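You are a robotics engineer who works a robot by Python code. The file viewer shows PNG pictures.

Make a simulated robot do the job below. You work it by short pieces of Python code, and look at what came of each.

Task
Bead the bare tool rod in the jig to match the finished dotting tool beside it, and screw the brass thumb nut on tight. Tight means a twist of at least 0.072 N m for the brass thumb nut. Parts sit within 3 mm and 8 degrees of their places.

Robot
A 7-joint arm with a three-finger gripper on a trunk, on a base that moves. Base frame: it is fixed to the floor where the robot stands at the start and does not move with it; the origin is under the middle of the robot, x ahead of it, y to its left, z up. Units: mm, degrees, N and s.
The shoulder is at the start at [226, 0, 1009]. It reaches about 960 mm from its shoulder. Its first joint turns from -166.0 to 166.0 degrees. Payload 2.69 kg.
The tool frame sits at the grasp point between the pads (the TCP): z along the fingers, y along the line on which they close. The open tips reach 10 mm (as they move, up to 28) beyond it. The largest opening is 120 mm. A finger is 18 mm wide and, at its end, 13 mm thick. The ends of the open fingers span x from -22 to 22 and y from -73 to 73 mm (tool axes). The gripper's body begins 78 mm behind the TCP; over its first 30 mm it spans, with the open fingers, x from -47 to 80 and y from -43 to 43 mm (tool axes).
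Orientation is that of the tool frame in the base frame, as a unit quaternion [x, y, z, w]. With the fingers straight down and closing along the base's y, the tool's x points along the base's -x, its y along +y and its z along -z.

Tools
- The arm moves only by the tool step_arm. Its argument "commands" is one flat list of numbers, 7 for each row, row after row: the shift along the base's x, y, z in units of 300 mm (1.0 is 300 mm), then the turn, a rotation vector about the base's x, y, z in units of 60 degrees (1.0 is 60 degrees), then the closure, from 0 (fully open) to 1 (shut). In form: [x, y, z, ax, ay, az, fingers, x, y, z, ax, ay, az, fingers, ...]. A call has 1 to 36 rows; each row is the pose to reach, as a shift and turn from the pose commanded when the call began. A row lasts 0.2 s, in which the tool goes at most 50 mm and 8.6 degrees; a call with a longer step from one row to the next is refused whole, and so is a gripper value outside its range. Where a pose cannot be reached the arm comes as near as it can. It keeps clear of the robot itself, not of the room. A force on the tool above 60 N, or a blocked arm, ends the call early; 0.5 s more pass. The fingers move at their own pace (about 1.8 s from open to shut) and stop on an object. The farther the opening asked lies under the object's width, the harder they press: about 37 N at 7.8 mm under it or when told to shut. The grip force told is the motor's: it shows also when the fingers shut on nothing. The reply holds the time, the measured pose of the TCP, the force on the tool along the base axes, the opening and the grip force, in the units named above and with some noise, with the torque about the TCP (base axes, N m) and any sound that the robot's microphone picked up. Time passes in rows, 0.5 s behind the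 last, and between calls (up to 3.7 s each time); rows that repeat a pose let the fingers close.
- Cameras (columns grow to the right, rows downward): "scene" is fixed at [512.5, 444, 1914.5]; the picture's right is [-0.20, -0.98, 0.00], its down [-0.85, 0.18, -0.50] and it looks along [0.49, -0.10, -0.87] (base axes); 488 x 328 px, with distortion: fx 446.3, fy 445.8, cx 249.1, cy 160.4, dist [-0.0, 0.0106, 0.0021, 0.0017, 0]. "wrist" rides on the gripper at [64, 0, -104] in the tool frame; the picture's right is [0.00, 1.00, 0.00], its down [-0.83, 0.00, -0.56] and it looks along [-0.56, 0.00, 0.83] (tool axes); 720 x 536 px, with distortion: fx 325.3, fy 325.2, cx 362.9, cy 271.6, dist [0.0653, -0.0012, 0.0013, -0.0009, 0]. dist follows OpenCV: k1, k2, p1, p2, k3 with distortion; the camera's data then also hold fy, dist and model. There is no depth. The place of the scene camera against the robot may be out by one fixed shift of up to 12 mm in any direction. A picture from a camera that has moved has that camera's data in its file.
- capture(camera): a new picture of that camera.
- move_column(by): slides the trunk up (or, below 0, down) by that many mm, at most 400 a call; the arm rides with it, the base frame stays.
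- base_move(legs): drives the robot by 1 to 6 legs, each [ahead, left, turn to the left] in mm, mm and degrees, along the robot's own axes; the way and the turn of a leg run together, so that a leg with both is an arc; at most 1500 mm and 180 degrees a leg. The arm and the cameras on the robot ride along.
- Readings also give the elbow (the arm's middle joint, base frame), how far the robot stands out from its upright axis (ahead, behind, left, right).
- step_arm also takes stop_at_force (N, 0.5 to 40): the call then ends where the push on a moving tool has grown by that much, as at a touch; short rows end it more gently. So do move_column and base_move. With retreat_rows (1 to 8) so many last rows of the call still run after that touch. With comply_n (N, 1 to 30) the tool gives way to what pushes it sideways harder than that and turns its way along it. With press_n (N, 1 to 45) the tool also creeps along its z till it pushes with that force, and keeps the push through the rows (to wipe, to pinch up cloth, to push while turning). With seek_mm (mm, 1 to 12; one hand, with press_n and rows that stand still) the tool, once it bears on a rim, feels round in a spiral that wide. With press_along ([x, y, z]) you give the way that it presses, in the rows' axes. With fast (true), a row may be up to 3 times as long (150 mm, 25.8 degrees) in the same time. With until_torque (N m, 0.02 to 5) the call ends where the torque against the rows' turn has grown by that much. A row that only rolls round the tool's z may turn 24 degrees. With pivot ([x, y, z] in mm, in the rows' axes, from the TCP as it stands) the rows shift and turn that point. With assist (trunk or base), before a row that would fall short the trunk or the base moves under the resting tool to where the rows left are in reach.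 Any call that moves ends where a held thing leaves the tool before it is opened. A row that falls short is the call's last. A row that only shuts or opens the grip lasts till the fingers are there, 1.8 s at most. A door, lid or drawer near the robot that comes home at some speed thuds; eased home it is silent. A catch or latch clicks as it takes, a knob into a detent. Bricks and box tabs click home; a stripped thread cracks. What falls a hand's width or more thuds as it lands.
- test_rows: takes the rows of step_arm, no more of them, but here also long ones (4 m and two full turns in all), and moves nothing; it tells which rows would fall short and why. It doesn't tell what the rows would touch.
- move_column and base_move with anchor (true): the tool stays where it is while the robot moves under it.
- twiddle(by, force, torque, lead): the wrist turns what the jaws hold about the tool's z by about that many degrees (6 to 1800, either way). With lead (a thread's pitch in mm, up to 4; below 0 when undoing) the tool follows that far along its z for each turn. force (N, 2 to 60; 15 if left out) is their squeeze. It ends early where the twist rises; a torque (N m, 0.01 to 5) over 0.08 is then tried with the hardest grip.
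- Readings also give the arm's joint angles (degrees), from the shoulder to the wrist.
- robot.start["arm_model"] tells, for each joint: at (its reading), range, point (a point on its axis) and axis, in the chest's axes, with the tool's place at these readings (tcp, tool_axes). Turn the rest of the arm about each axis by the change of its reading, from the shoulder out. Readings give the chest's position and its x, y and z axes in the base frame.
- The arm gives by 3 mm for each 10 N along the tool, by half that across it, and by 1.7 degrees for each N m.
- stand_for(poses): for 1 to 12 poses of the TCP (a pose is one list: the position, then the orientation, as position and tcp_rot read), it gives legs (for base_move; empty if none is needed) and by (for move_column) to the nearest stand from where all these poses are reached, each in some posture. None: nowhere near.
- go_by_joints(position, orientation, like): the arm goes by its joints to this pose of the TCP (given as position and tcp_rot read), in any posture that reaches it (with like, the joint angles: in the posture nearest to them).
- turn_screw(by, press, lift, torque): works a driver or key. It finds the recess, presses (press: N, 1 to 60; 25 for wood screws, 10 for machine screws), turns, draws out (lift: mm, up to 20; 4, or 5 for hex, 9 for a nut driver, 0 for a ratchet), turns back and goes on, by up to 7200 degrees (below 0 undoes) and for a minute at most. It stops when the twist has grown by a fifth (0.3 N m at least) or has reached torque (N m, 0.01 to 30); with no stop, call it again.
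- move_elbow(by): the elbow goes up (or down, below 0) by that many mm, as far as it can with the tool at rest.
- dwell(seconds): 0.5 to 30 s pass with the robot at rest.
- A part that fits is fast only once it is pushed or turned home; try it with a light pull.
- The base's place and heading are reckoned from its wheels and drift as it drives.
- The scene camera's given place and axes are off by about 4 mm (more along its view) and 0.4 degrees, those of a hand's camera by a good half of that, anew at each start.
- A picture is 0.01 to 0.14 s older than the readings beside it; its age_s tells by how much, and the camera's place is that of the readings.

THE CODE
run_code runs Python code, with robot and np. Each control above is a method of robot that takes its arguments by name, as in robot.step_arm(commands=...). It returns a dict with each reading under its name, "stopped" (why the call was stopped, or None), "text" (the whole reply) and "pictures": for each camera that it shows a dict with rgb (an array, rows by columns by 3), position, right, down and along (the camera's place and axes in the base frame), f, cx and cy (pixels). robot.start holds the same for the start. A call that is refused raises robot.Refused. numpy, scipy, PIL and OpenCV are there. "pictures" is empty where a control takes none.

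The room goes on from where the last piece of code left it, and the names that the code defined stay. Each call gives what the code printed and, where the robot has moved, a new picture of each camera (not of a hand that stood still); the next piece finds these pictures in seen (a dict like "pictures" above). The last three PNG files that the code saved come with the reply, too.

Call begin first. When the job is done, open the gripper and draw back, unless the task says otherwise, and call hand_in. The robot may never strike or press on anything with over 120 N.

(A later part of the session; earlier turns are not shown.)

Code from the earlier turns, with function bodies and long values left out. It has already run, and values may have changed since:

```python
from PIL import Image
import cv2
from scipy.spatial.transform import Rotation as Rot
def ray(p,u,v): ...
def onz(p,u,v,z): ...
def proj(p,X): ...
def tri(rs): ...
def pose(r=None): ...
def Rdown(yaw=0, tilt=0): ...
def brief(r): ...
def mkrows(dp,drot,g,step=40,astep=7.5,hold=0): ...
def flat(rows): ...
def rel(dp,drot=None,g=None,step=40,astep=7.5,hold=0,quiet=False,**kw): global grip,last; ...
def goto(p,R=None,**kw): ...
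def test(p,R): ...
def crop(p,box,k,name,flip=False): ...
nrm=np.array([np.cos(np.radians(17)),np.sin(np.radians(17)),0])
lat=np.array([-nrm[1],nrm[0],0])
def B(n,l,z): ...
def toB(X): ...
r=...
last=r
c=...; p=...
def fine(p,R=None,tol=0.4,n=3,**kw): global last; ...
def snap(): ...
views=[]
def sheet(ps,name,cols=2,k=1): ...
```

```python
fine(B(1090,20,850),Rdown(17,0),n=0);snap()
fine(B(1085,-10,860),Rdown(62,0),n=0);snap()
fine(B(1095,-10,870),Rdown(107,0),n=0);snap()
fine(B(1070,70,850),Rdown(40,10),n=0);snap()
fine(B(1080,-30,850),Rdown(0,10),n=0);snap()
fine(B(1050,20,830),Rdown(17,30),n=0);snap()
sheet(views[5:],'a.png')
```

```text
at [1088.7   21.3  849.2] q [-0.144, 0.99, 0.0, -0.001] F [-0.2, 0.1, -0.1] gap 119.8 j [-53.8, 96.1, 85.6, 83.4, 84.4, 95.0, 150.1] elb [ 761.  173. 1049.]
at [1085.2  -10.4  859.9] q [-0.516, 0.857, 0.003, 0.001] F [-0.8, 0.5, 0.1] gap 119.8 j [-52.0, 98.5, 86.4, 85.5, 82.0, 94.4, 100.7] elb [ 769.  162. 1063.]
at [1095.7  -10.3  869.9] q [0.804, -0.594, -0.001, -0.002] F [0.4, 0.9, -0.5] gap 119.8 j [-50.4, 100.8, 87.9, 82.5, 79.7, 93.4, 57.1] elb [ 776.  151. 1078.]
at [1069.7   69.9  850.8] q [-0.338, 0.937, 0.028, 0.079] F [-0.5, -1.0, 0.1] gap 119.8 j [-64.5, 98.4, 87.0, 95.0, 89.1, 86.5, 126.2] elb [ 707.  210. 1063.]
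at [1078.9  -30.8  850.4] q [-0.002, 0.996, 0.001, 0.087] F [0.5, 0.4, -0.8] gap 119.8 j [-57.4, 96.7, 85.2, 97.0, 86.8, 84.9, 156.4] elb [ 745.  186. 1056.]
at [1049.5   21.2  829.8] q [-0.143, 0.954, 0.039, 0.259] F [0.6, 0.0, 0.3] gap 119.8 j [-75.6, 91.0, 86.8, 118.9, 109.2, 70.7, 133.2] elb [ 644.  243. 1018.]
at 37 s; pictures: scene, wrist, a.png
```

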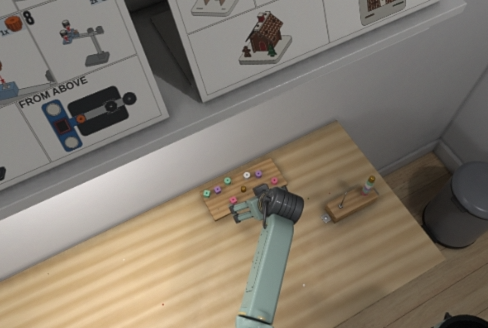

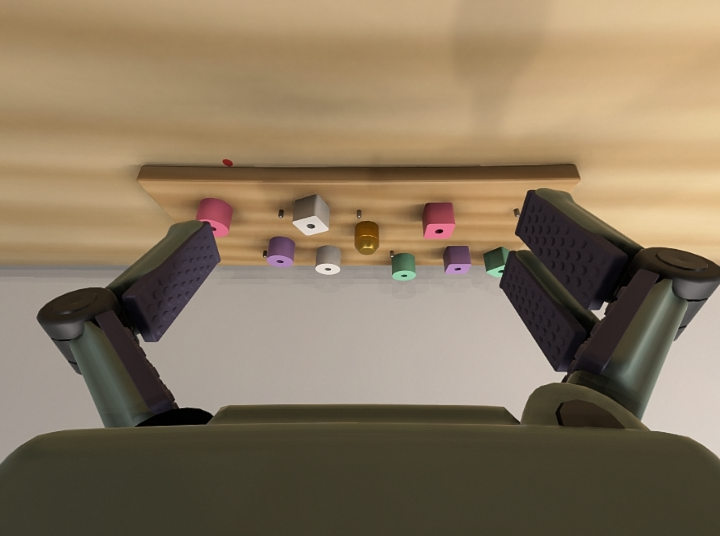

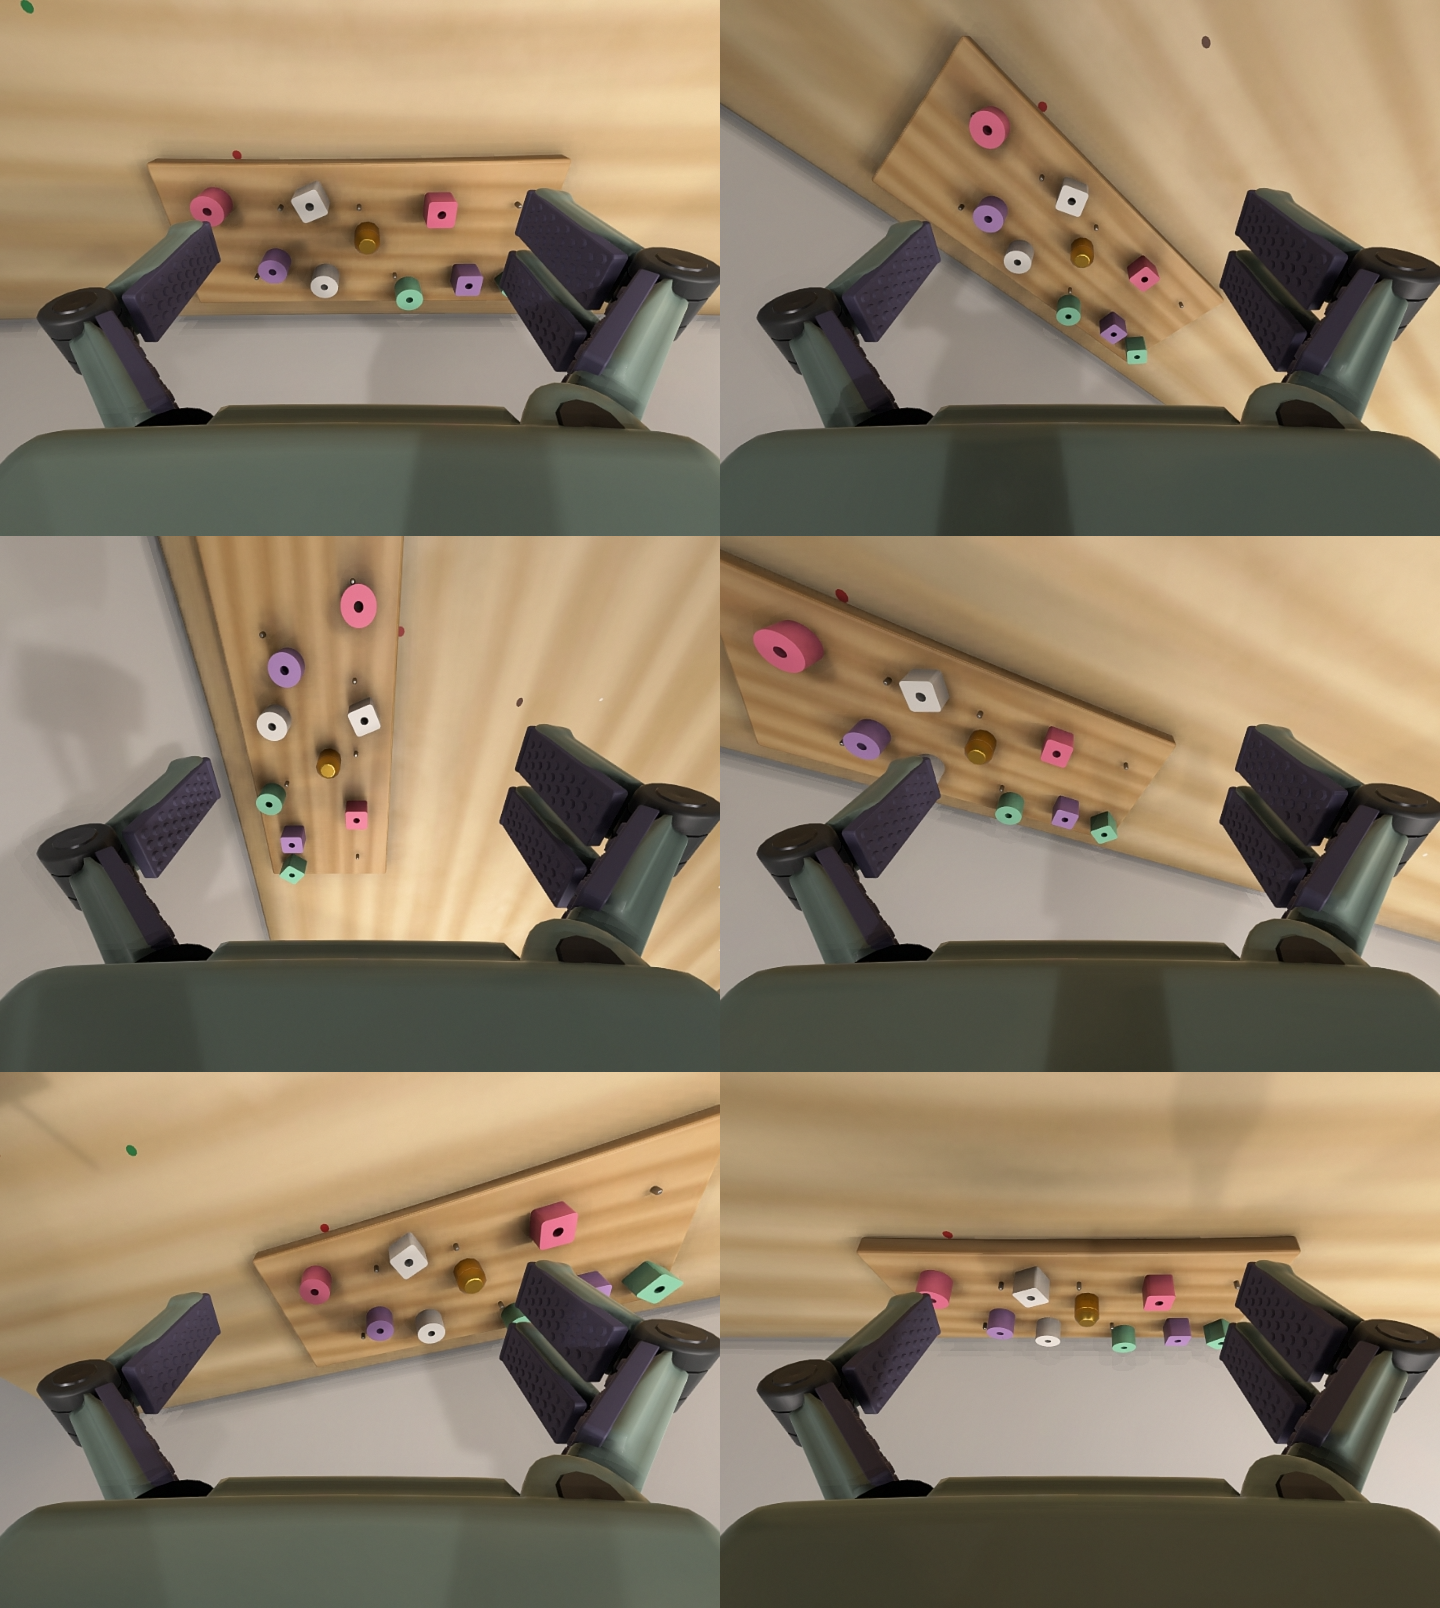

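```python
from scipy.optimize import least_squares
from scipy import ndimage as ndi
names=['pinkR','whiteC','pinkC','purpR','whiteR','greenR','purpC','greenC']
v3=dict(zip(names,[(260,693-536),(329,691-536),(418,698-536),(302,737-536),(337,748-536),(396,759-536),(437,749-536),(471,752-536)]))
v7=dict(zip(names,[(358.5,607-536),(364,721-536),(356.5,820-536),(284,670-536),(272,727-536),(269,804-536),(292,845-536),(292,876-536)]))
P0={n:tri([ray(views[3],*v3[n]),ray(views[7],*v7[n])]) for n in names}
for n in names: print(n,toB(P0[n][0]).round(1),np.round(P0[n][1],1))
def hole(p,uv,rad=9):
    g=p['rgb'].astype(float).max(2)
    u,v=int(round(uv[0])),int(round(uv[1]))
    if not(rad+2<u<718-rad and rad+2<v<400): return None
    K=6
    sub=g[v-rad:v+rad+1,u-rad:u+rad+1]
    big=cv2.resize(sub,None,fx=K,fy=K,interpolation=cv2.INTER_CUBIC)
    c=big[(rad-5)*K:(rad+6)*K,(rad-5)*K:(rad+6)*K]
    hi=np.percentile(c,85);lo=c.min()
    m=big<(lo+hi)/2+0.08*(hi-lo)
    L,n=ndi.label(m)
    best=None
    for i in range(1,n+1):
        ys,xs=np.nonzero(L==i)
        if ys.min()==0 or xs.min()==0 or ys.max()==big.shape[0]-1 or xs.max()==big.shape[1]-1 or len(ys)<4*K*K: continue
        cu=(xs.mean()+.5)/K-.5+u-rad;cv_=(ys.mean()+.5)/K-.5+v-rad
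        d=np.hypot(cu-uv[0],cv_-uv[1])
        if best is None or d<best[0]: best=(d,cu,cv_,len(ys)/K/K)
    return None if best is None or best[0]>7 else best[1:]
obs=[]
for i in range(len(views)):
    if i<1: continue
    for n in names:
        uv=proj(views[i],P0[n][0])[0]
        h=hole(views[i],uv,11)
        if h: obs.append((i,n,h[0],h[1]))
print(len(obs))
def corr(p,x):
    A=np.stack([p['right'],p['down'],p['along']],1)
    U,_,Vt=np.linalg.svd(A);A=U@Vt
    q=dict(p);q['position']=p['position']+A@x[:3]
    A2=A@Rot.from_rotvec(np.radians(x[3:6])).as_matrix()
    q['right'],q['down'],q['along']=A2.T
    return q
def res(x,prior=True):
    pts=dict(zip(names,x[6:].reshape(-1,3)))
    cs={i:corr(views[i],x) for i in set(o[0] for o in obs)}
    r=[proj(cs[i],pts[n])[0]-(u,v) for i,n,u,v in obs]
    return np.concatenate(r+([x[:3]/3*0.3,x[3:6]/0.3*0.3] if prior else []))
x0=np.concatenate([np.zeros(6)]+[P0[n][0] for n in names])
sol=least_squares(res,x0,loss='soft_l1',f_scale=0.5)
print(sol.x[:6].round(3));rr=res(sol.x,False).reshape(-1,2);print('rms',rr.std(0))
for i in sorted(set(o[0] for o in obs)):
    m=[k for k,o in enumerate(obs) if o[0]==i];print(i,len(m),rr[m].mean(0).round(2),rr[m].std(0).round(2))
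PT=dict(zip(names,sol.x[6:].reshape(-1,3)))
for n in names: print(n,toB(PT[n]).round(1))
CAL=sol.x[:6].copy()
J=sol.jac;print(np.sqrt(np.diag(np.linalg.inv(J.T@J)))[:9]*rr.std())
```

```text
pinkR [1098.9  -63.6  783. ] [1.2 1.2]
whiteC [1095.9   -7.2  782.8] [1.3 1.3]
pinkC [1100.7   66.2  782.6] [1.4 1.4]
purpR [1139.6  -34.6  782.1] [1.2 1.2]
whiteR [1150.9   -2.9  782.3] [0.9 0.9]
greenR [1161.9   53.2  782.2] [1.5 1.5]
purpC [1150.1   90.5  782.3] [1.5 1.5]
greenC [1153.3  122.9  782.7] [1.1 1.1]
67
[ 1.119  4.303 -8.89  -0.036 -0.379 -0.119]
rms [1.17202694 1.07843859]
1 5 [ 0.18 -0.43] [0.4  2.35]
2 4 [-1.39 -0.57] [2.08 0.69]
3 8 [-0.17  0.19] [0.28 0.2 ]
4 7 [ 2.11 -0.83] [0.24 0.19]
5 8 [-0.13  0.67] [0.3  1.08]
6 8 [0.18 0.4 ] [0.17 0.15]
7 8 [-0.04 -0.17] [0.13 0.18]
8 7 [-0.16 -1.02] [2.04 1.57]
9 6 [-0.48 -0.12] [0.28 0.31]
10 6 [0.47 0.43] [0.21 0.19]
pinkR [1098.6  -65.8  789.5]
whiteC [1095.4   -8.4  789. ]
pinkC [1100.7   66.6  788.6]
purpR [1139.9  -36.2  788.7]
whiteR [1151.6   -4.3  789.1]
greenR [1162.5   52.9  788.9]
purpC [1150.9   90.7  788.4]
greenC [1154.6  123.8  788. ]
[0.70643425 1.12033255 1.39780587 0.1800998  0.15922292 0.16933349
 0.47169692 0.47657148 1.7752813 ]
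at 37 s; pictures: none, as the robot has not moved
```

```python
good=[]
for i in sorted(set(o[0] for o in obs)):
    m=[k for k,o in enumerate(obs) if o[0]==i];med=np.median(rr[m],0)
    for k in m:
        if np.linalg.norm(rr[k]-med)<1.0 and i>=3: good.append(obs[k])
        else: print('drop',obs[k][:2],rr[k].round(1))
obs=good
ids=sorted(set(o[0] for o in obs))
def res2(x,prior=True):
    pts=dict(zip(names,x[6:30].reshape(-1,3)));e=x[30:].reshape(-1,6)
    cs={i:corr(views[i],x[:6]+e[k]) for k,i in enumerate(ids)}
    r=[(proj(cs[i],pts[n])[0]-(u,v))/0.15 for i,n,u,v in obs]
    return np.concatenate(r+([x[:3]/np.array([2.5,2.5,4]),x[3:6]/0.25,(e[:,:3]/0.5).ravel(),(e[:,3:]/0.08).ravel()] if prior else []))
x0=np.concatenate([np.zeros(6)]+[P0[n][0] for n in names]+[np.zeros(6*len(ids))])
sol=least_squares(res2,x0,loss='soft_l1',f_scale=2)
print(sol.x[:6].round(3));rr=res2(sol.x,False).reshape(-1,2)*.15;print('rms',rr.std(0))
print(sol.x[30:].reshape(-1,6).round(2))
PT=dict(zip(names,sol.x[6:30].reshape(-1,3)))
for n in names: print(n,toB(PT[n]).round(1))
CAL=sol.x[:6].copy()
J=sol.jac;print(np.sqrt(np.diag(np.linalg.inv(J.T@J)))[:9])
for p in views:
    R=Rot.from_quat(p['q']).as_matrix()
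    print((R.T@(p['position']-p['tcp'])).round(1),(R.T@p['along']).round(4),(R.T@p['right']).round(4),p['age_s'])
```

```text
drop (1, 'pinkR') [0.5 1.5]
drop (1, 'whiteC') [-0.5 -2.6]
drop (1, 'purpR') [0.4 1.4]
drop (1, 'whiteR') [0.6 1.5]
drop (1, 'greenR') [ 0.1 -3.9]
drop (2, 'pinkR') [-0.3 -0.3]
drop (2, 'purpR') [-0.2 -0.3]
drop (2, 'whiteR') [-0.1  0. ]
drop (2, 'greenR') [-5.  -1.7]
drop (5, 'greenC') [-0.8  3.5]
drop (8, 'whiteR') [ 4.7 -4.8]
[-1.240e-01  2.437e+00 -6.858e+00 -1.530e-01 -1.200e-01  1.000e-03]
rms [0.03561771 0.05081788]
[[-0.46 -0.1  -0.27 -0.01 -0.08  0.1 ]
 [ 1.06 -0.38 -0.16  0.04  0.07 -0.05]
 [ 0.02  0.45  0.49 -0.   -0.02  0.02]
 [-0.02  0.38 -0.03 -0.01  0.05 -0.02]
 [ 0.09  0.01  0.15 -0.    0.01 -0.02]
 [-0.55 -0.08 -0.91 -0.   -0.07  0.01]
 [-0.   -0.21  0.39 -0.04 -0.02 -0.03]
 [ 0.08  0.05  0.1   0.01  0.03 -0.01]]
pinkR [1098.8  -65.8  787.1]
whiteC [1095.4   -8.6  787.1]
pinkC [1100.5   66.   787.1]
purpR [1139.6  -36.2  787. ]
whiteR [1151.5   -4.3  787. ]
greenR [1162.3   52.6  787. ]
purpC [1150.6   90.1  787. ]
greenC [1154.1  122.5  787. ]
[0.51632227 0.97224463 1.34338363 0.10052747 0.1300051  0.15219244
 0.47861031 0.53589934 1.37395655]
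[  63.1   -2.5 -104.3] [-0.5543  0.002   0.8324] [4.3e-03 1.0e+00 4.0e-04] 0.051
[  63.8    0.8 -103.3] [-0.5552  0.0028  0.8318] [ 3.9e-03  1.0e+00 -8.0e-04] 0.033
[  61.5    1.  -101.7] [-5.573e-01  7.000e-04  8.303e-01] [0.0033 1.     0.0013] 0.031
[  62.7    0.6 -103.6] [-0.5554  0.0047  0.8315] [ 0.0068  1.     -0.0011] 0.03
[  63.4   -0.2 -102.7] [-0.5554  0.0034  0.8316] [ 0.0027  1.     -0.0024] 0.029
[  64.2    0.2 -102.7] [-0.5586  0.0042  0.8295] [8.2e-03 1.0e+00 5.0e-04] 0.045
[  63.     1.1 -102.4] [-5.556e-01 -3.000e-04  8.315e-01] [0.002  1.0001 0.0017] 0.028
[  63.3   -0.4 -103. ] [-0.5557  0.0044  0.8314] [ 0.0063  1.     -0.001 ] 0.027
[  62.7    0.6 -101.8] [-0.5567  0.0061  0.8307] [ 0.0074  1.0001 -0.0023] 0.042
[  62.5    0.9 -103.4] [-0.5533  0.0041  0.833 ] [ 0.0057  0.9999 -0.0011] 0.025
[  62.7    0.4 -103. ] [-0.5551  0.0011  0.8319] [2.4e-03 1.0e+00 3.0e-04] 0.025
at 37 s; pictures: none, as the robot has not moved
```

```python
def C(p): return corr(p,CAL)
def T(*a):
    X,e=tri([ray(C(views[i]),u,v) for i,u,v in a]);return toB(X).round(1),np.round(e,1)
def grid(p,box,k,name,st=10):
    from PIL import ImageDraw
    im=Image.fromarray(p['rgb'] if isinstance(p,dict) else p).crop(box);im=im.resize((int(im.width*k),int(im.height*k)),Image.BICUBIC)
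    d=ImageDraw.Draw(im)
    for u in range((box[0]//st+1)*st,box[2],st):
        x=(u-box[0]+.5)*k;d.line([x,0,x,8],fill='red');d.text((x+2,8),str(u),fill='red')
    for v in range((box[1]//st+1)*st,box[3],st):
        y=(v-box[1]+.5)*k;d.line([0,y,8,y],fill='red');d.text((10,y-5),str(v),fill='red')
    if name: im.save(name)
    return im
grid(views[0],(250,120,510,330),5,'a.png')
grid(views[2],(160,95,430,230),5,'b.png')
grid(views[1],(0,0,300,330),4,'c.png',20)
```

```text
at 37 s; pictures: a.png, b.png, c.png
```

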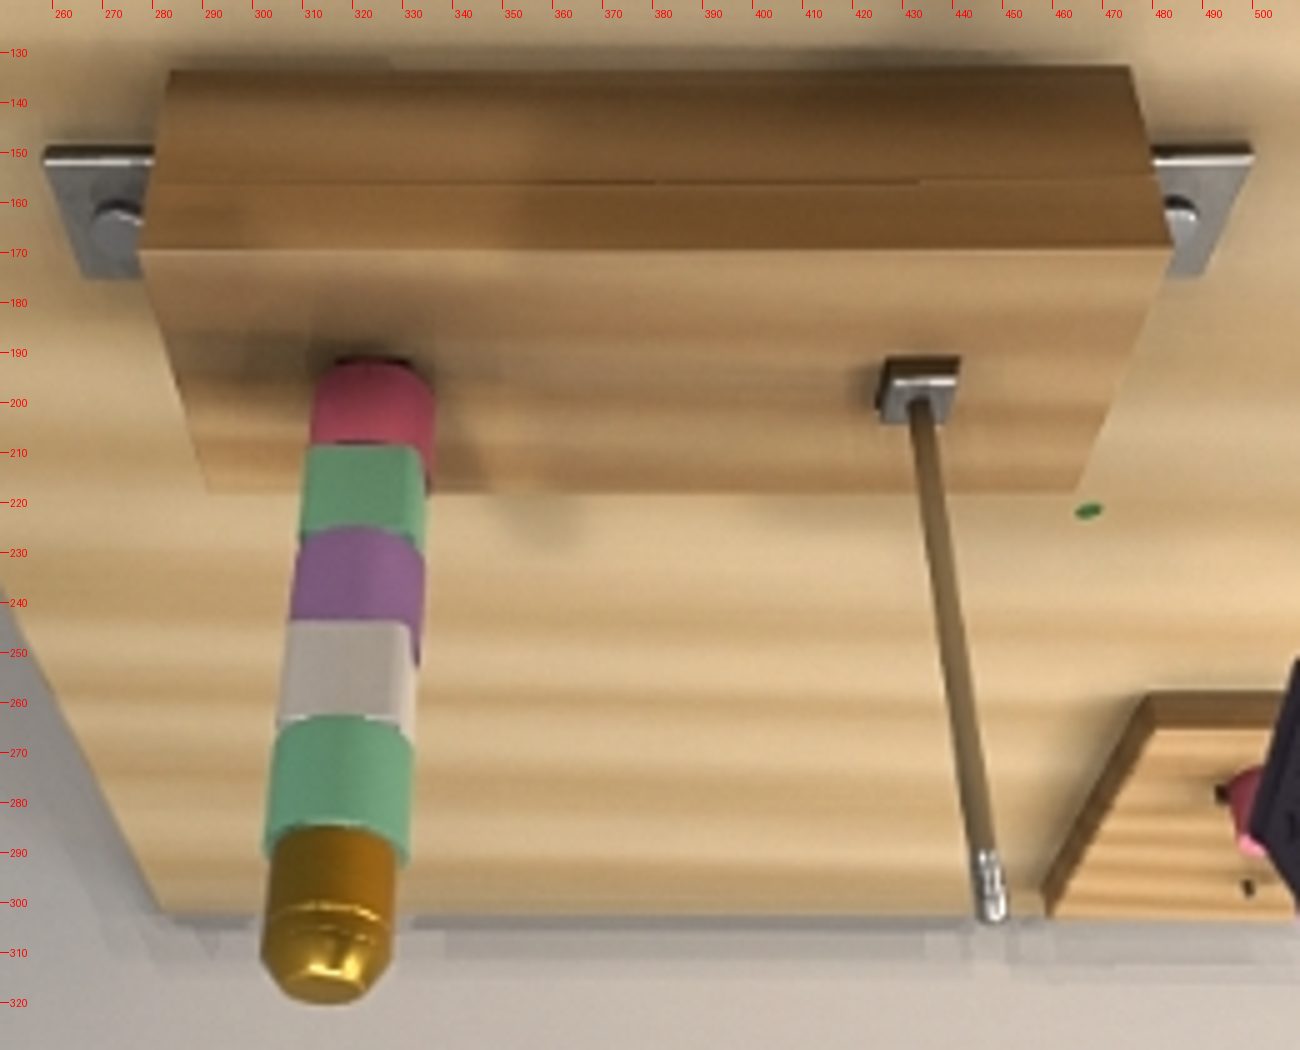

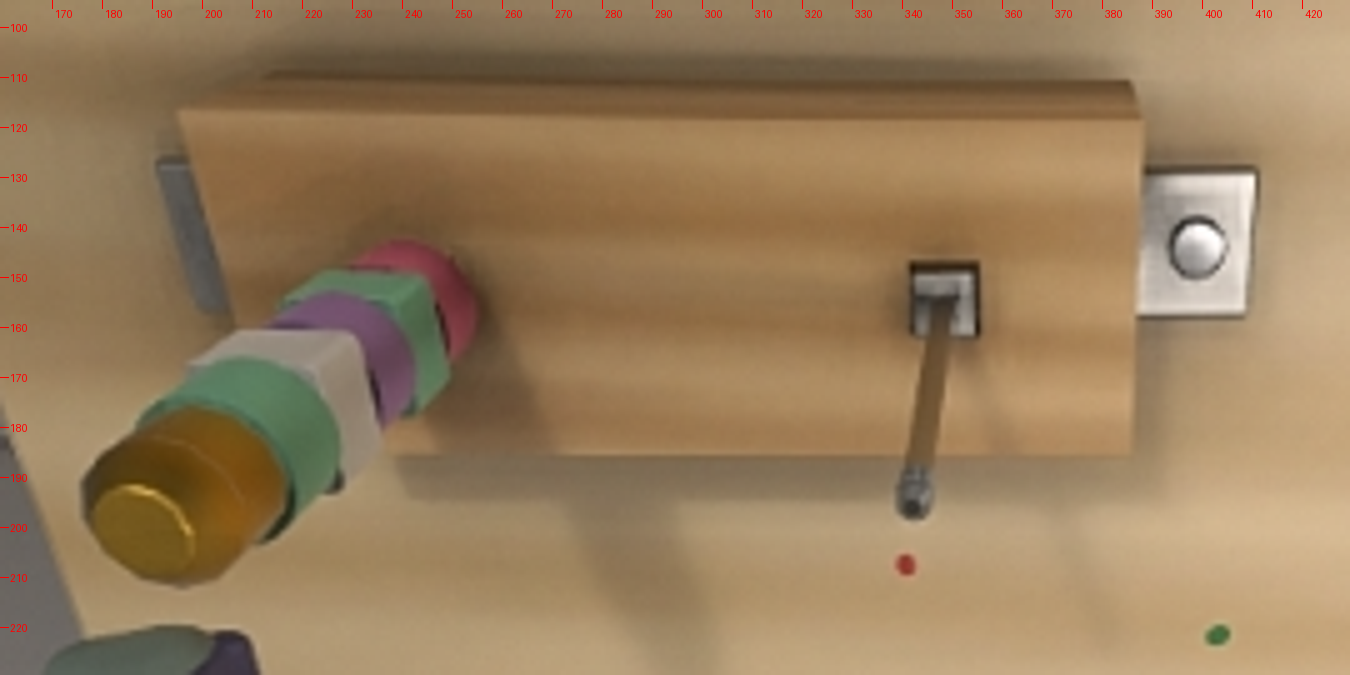

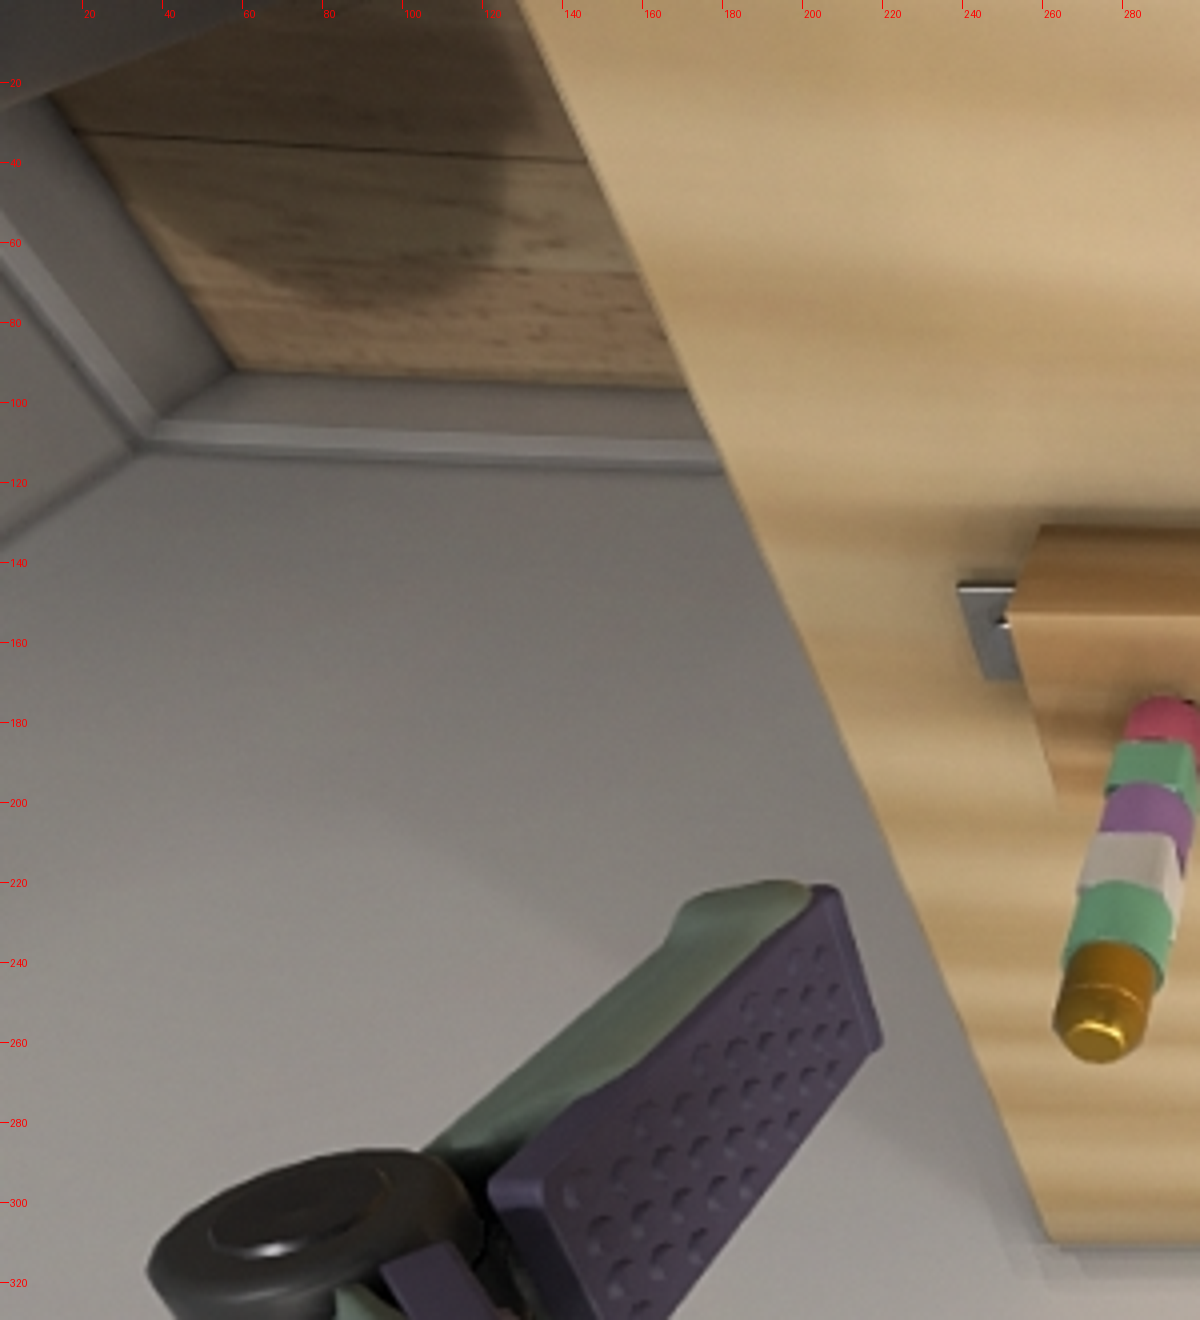

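```python
print('rodtop',T((0,448.2,302.5),(2,342.2,195.3)))
print('rodbase',T((0,433,199.8),(2,347.5,154.5)))
print('jig FL',T((0,277.3,169.3),(2,195,116.5)))
print('jig FR',T((0,484,169),(2,388.3,118.5)))
print('jig RR',T((0,464.8,218),(2,386,185.5)))
print('jig bottom FR',T((0,475.3,132.7),(2,385.5,110.5)))
print('fin nut top',T((0,315,316.5),(2,188,199.5)))
print('green dot',T((0,467.2,221.6),(2,403,221.4)))
print('floor skirting',toB(onz(C(views[1]),58,91.5,0)),toB(onz(C(views[1]),170,96,0)))
for h in (80,100,120):print('skirt top',h,toB(onz(C(views[1]),177,110,h)),toB(onz(C(views[1]),178,116,h)))
print('table back',toB(onz(C(views[1]),262,310,760)),toB(onz(C(views[5]),360,314,760)))
grid(views[5],(140,140,380,320),6,'a.png')
grid(views[10],(130,150,410,290),5,'b.png')
grid(views[7],(230,20,420,350),4,'c.png')
```

```text
rodtop (array([ 940.2, -180.8,  884.9]), array([0.4, 0.4]))
rodbase (array([ 939.4, -181.3,  800.8]), array([0.4, 0.4]))
jig FL (array([ 916.2, -291.9,  795.5]), array([0.7, 0.7]))
jig FR (array([ 915.2, -150.8,  795.9]), array([0.5, 0.5]))
jig RR (array([ 964.9, -150.2,  796.5]), array([0.5, 0.5]))
jig bottom FR (array([ 915.1, -150.7,  757.9]), array([0.3, 0.3]))
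fin nut top (array([ 940. , -261.3,  894.5]), array([0.6, 0.6]))
green dot (array([1014.9, -128.6,  758.4]), array([0.4, 0.4]))
floor skirting [ 1194.35958623 -1074.17136563     0.        ] [1190.96837753 -767.0628711     0.        ]
skirt top 80 [1195.07382224 -721.36025636   80.        ] [1211.50155853 -725.77983046   80.        ]
skirt top 100 [1186.35004523 -710.62480563  100.        ] [1202.4388023  -714.95318374  100.        ]
skirt top 120 [1177.62626822 -699.8893549   120.        ] [1193.37604606 -704.12653701  120.        ]
table back [1197.45144142 -353.54106646  760.        ] [1198.46561674   18.97687903  760.        ]
at 37 s; pictures: a.png, b.png, c.png
```

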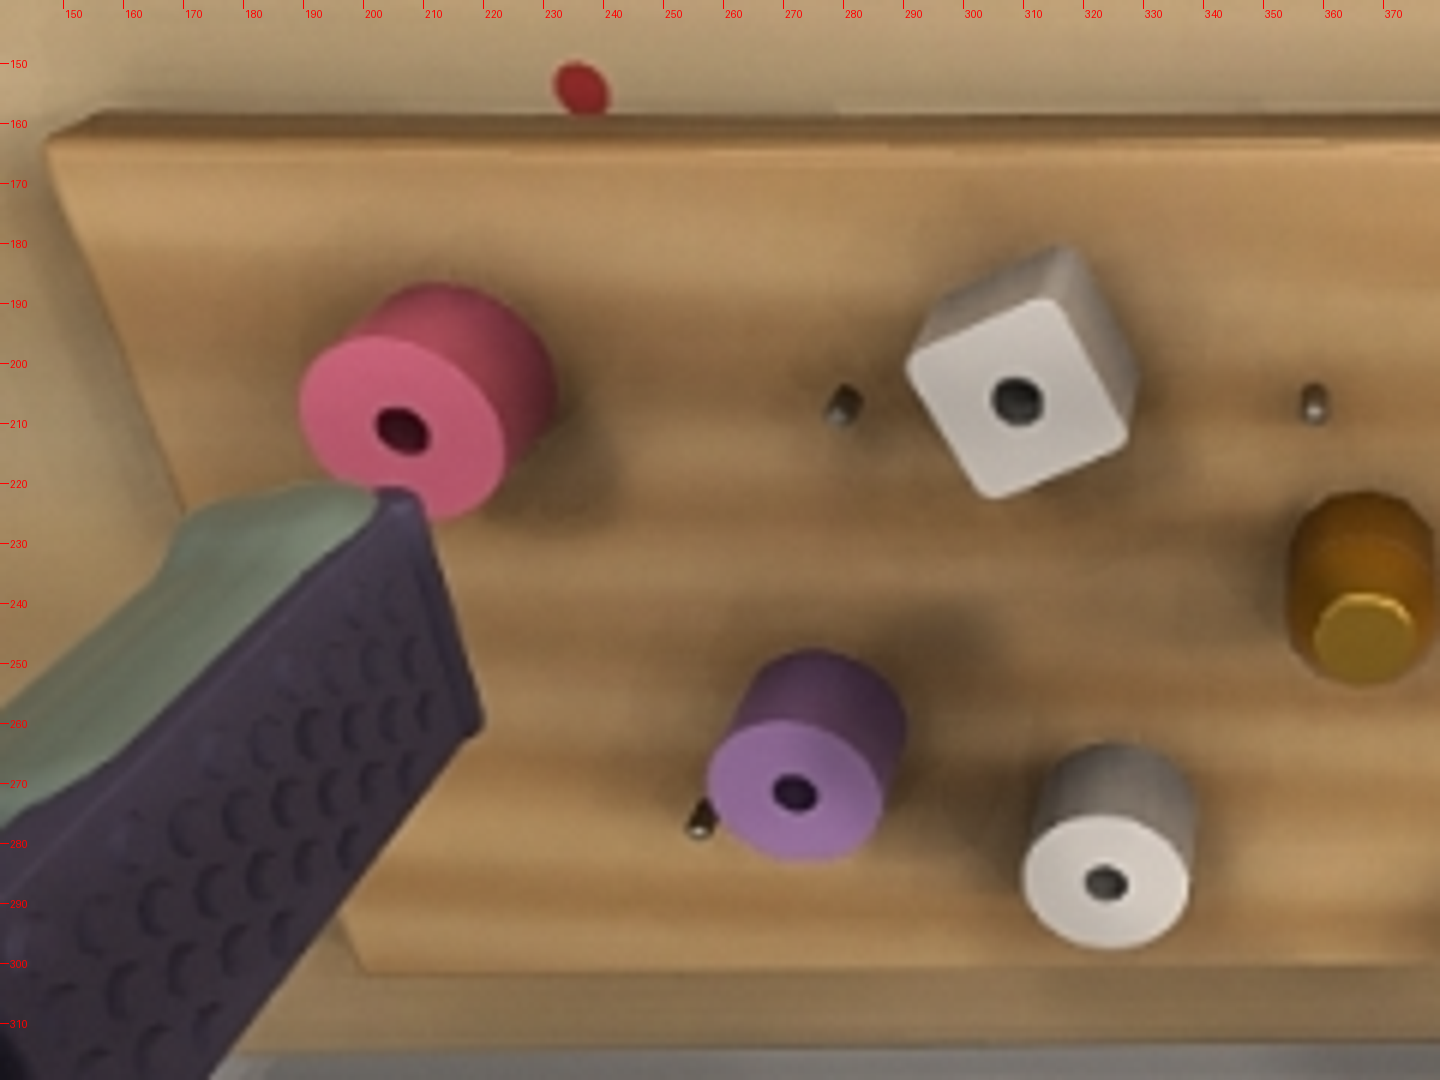

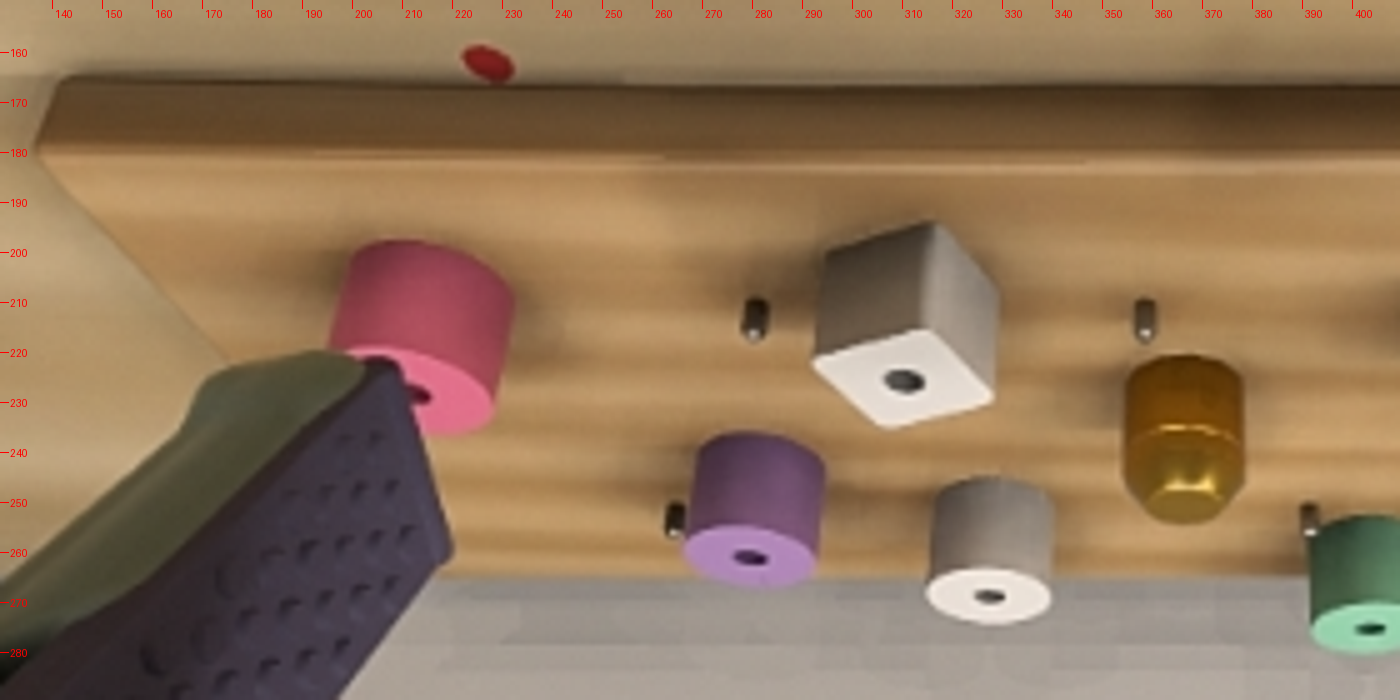

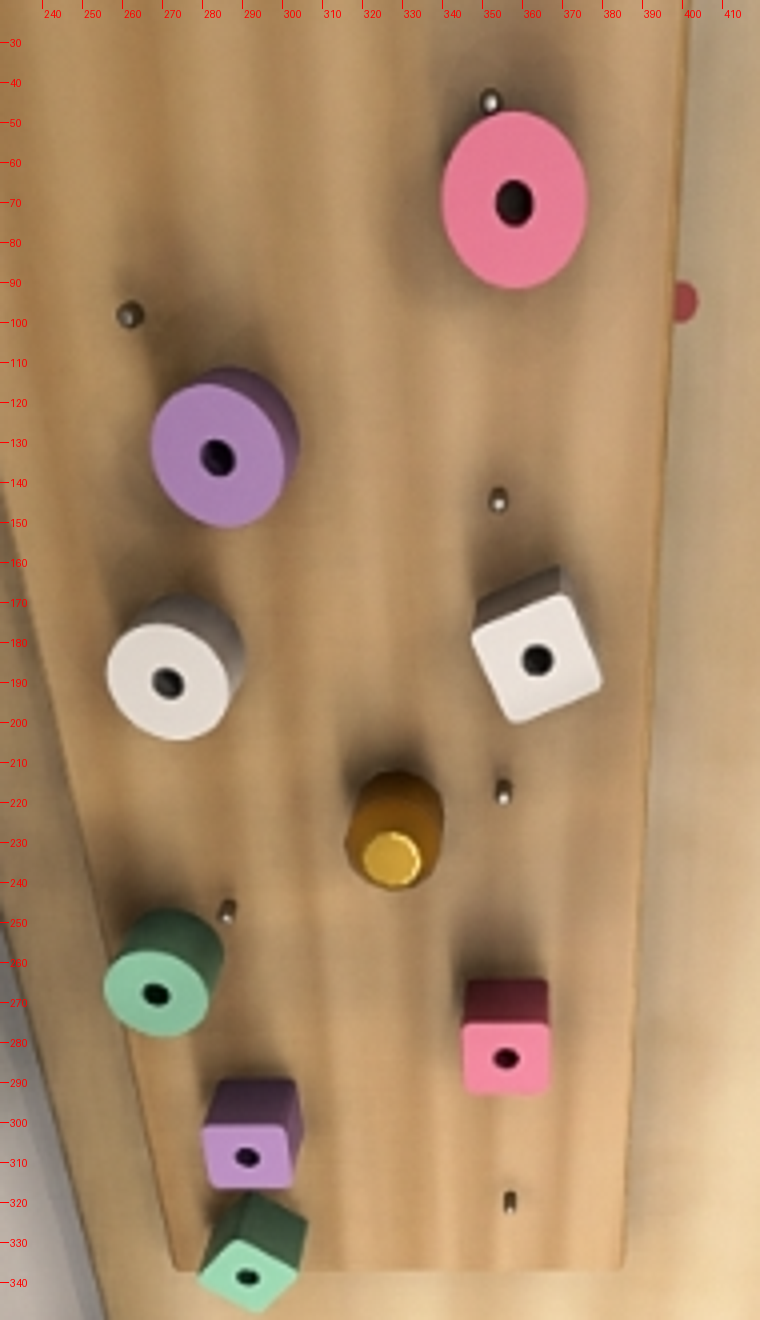

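```python
print('tray corner top',T((5,147,163.5),(10,136.8,179.5)))
print('pin top',T((5,358.7,208.5),(10,358.6,216.3),(7,355.3,218.8)))
print('pin top2',T((5,279.3,208.8),(10,280.3,216.3),(7,354,145.3)))
print('nut top',T((5,367,246),(10,366.5,250),(7,327.3,234)))
print('wc corner',T((5,290.5,200.5),(10,292,222)),T((5,327.8,211.8),(10,328.3,229)))
def ortho(p,c,z,half=20,k=20,name=None):
    # plan view at height z in bench axes: up = +n, left = +l
    a=np.arange(-half*k,half*k)/k+.5/k
    L,N=np.meshgrid(c[1]-a,c[0]-a)
    X=N.reshape(-1,1)*nrm+L.reshape(-1,1)*lat+np.array([0,0,z])
    uv=proj(C(p),X).reshape(*N.shape,2).astype(np.float32)
    im=cv2.remap(p['rgb'],uv[...,0],uv[...,1],cv2.INTER_CUBIC)
    for t in range(-int(half)//5*5,int(half)+1,5):
        q=int((t+half)*k)
        col=(255,0,0) if t==0 else (255,255,0)
        for t2 in range(-int(half)//5*5,int(half)+1,5):
            cv2.circle(im,(q,int((t2+half)*k)),2,(255,0,0) if t==0 or t2==0 else (0,0,255),-1)
    return im
sheet([ortho(views[i],toB(PT[n]),787,15,15) for i,n in [(7,'pinkR'),(5,'whiteC'),(9,'greenC'),(3,'greenC'),(7,'greenR'),(7,'purpC')]],'a.png',3)
```

```text
tray corner top (array([1077.2,  -98.2,  771.1]), array([0., 0.]))
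pin top (array([1101. ,   18.8,  776.3]), array([0.4, 0.2, 0.2]))
pin top2 (array([1101.4,  -28.5,  776.3]), array([0.4, 0.2, 0.2]))
nut top (array([1119.1,   23.7,  789.4]), array([0.3, 0.2, 0.1]))
wc corner (array([1091.3,  -18.5,  787.4]), array([0., 0.])) (array([1097.8,    1.4,  787.7]), array([0.2, 0.2]))
at 37 s; pictures: a.png
```

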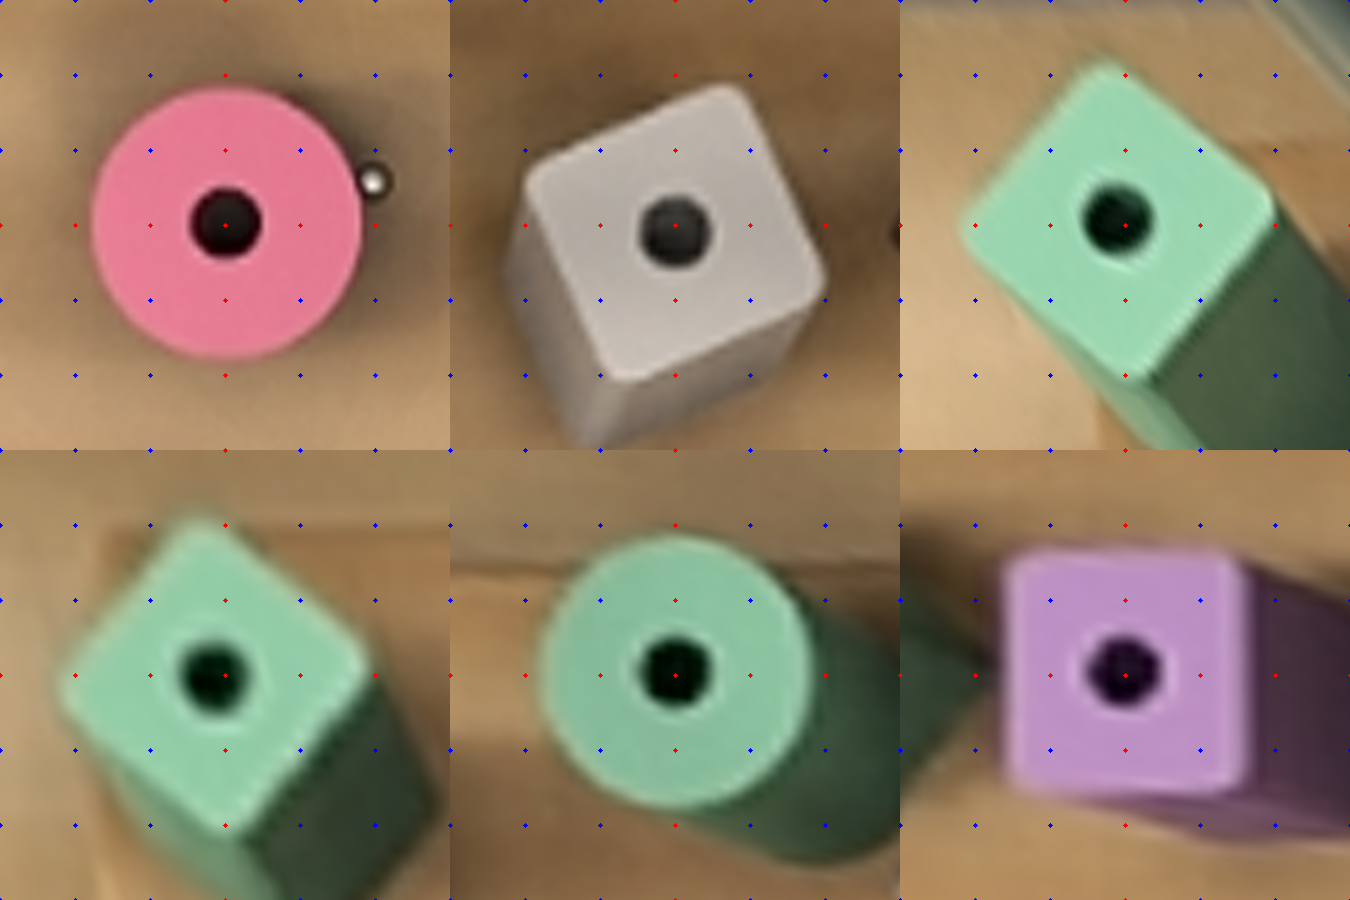

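```python
fine(B(1000,0,860),Rdown(17,0),n=0)
ps=[]
for g in (0.7,0.78,0.85,1.0):
    r=rel([0,0,0],g=g,hold=2,quiet=True);print(g,r['finger_gap'],r['gripper_force'],r['position'],r['tcp_rot'],r['joint angles'])
    ps.append(robot.capture(camera='wrist')['pictures']['wrist'])
sheet(ps,'a.png')
gp=ps
```

```text
at [1003.1    0.   860.9] q [-0.148, 0.989, -0.003, -0.002] F [0.7, -0.2, 0.8] gap 119.8 j [-64.2, 98.9, 84.3, 104.0, 79.5, 93.3, 139.2] elb [ 709.  209. 1069.]
0.7 36.4 0.0 [959.4, 293.3, 860.7] [-0.148, 0.989, -0.003, -0.002] [-64.2, 98.9, 84.3, 104.0, 79.5, 93.3, 139.2]
0.78 26.5 0.0 [959.4, 293.3, 860.7] [-0.148, 0.989, -0.003, -0.002] [-64.2, 98.9, 84.3, 104.0, 79.5, 93.3, 139.2]
0.85 18.4 0.1 [959.4, 293.3, 860.7] [-0.148, 0.989, -0.003, -0.002] [-64.2, 98.9, 84.3, 104.0, 79.5, 93.3, 139.2]
1.0 0.2 26.9 [959.4, 293.3, 860.7] [-0.148, 0.989, -0.003, -0.002] [-64.2, 98.9, 84.3, 104.0, 79.5, 93.3, 139.2]
at 44 s; pictures: scene, wrist, a.png
```

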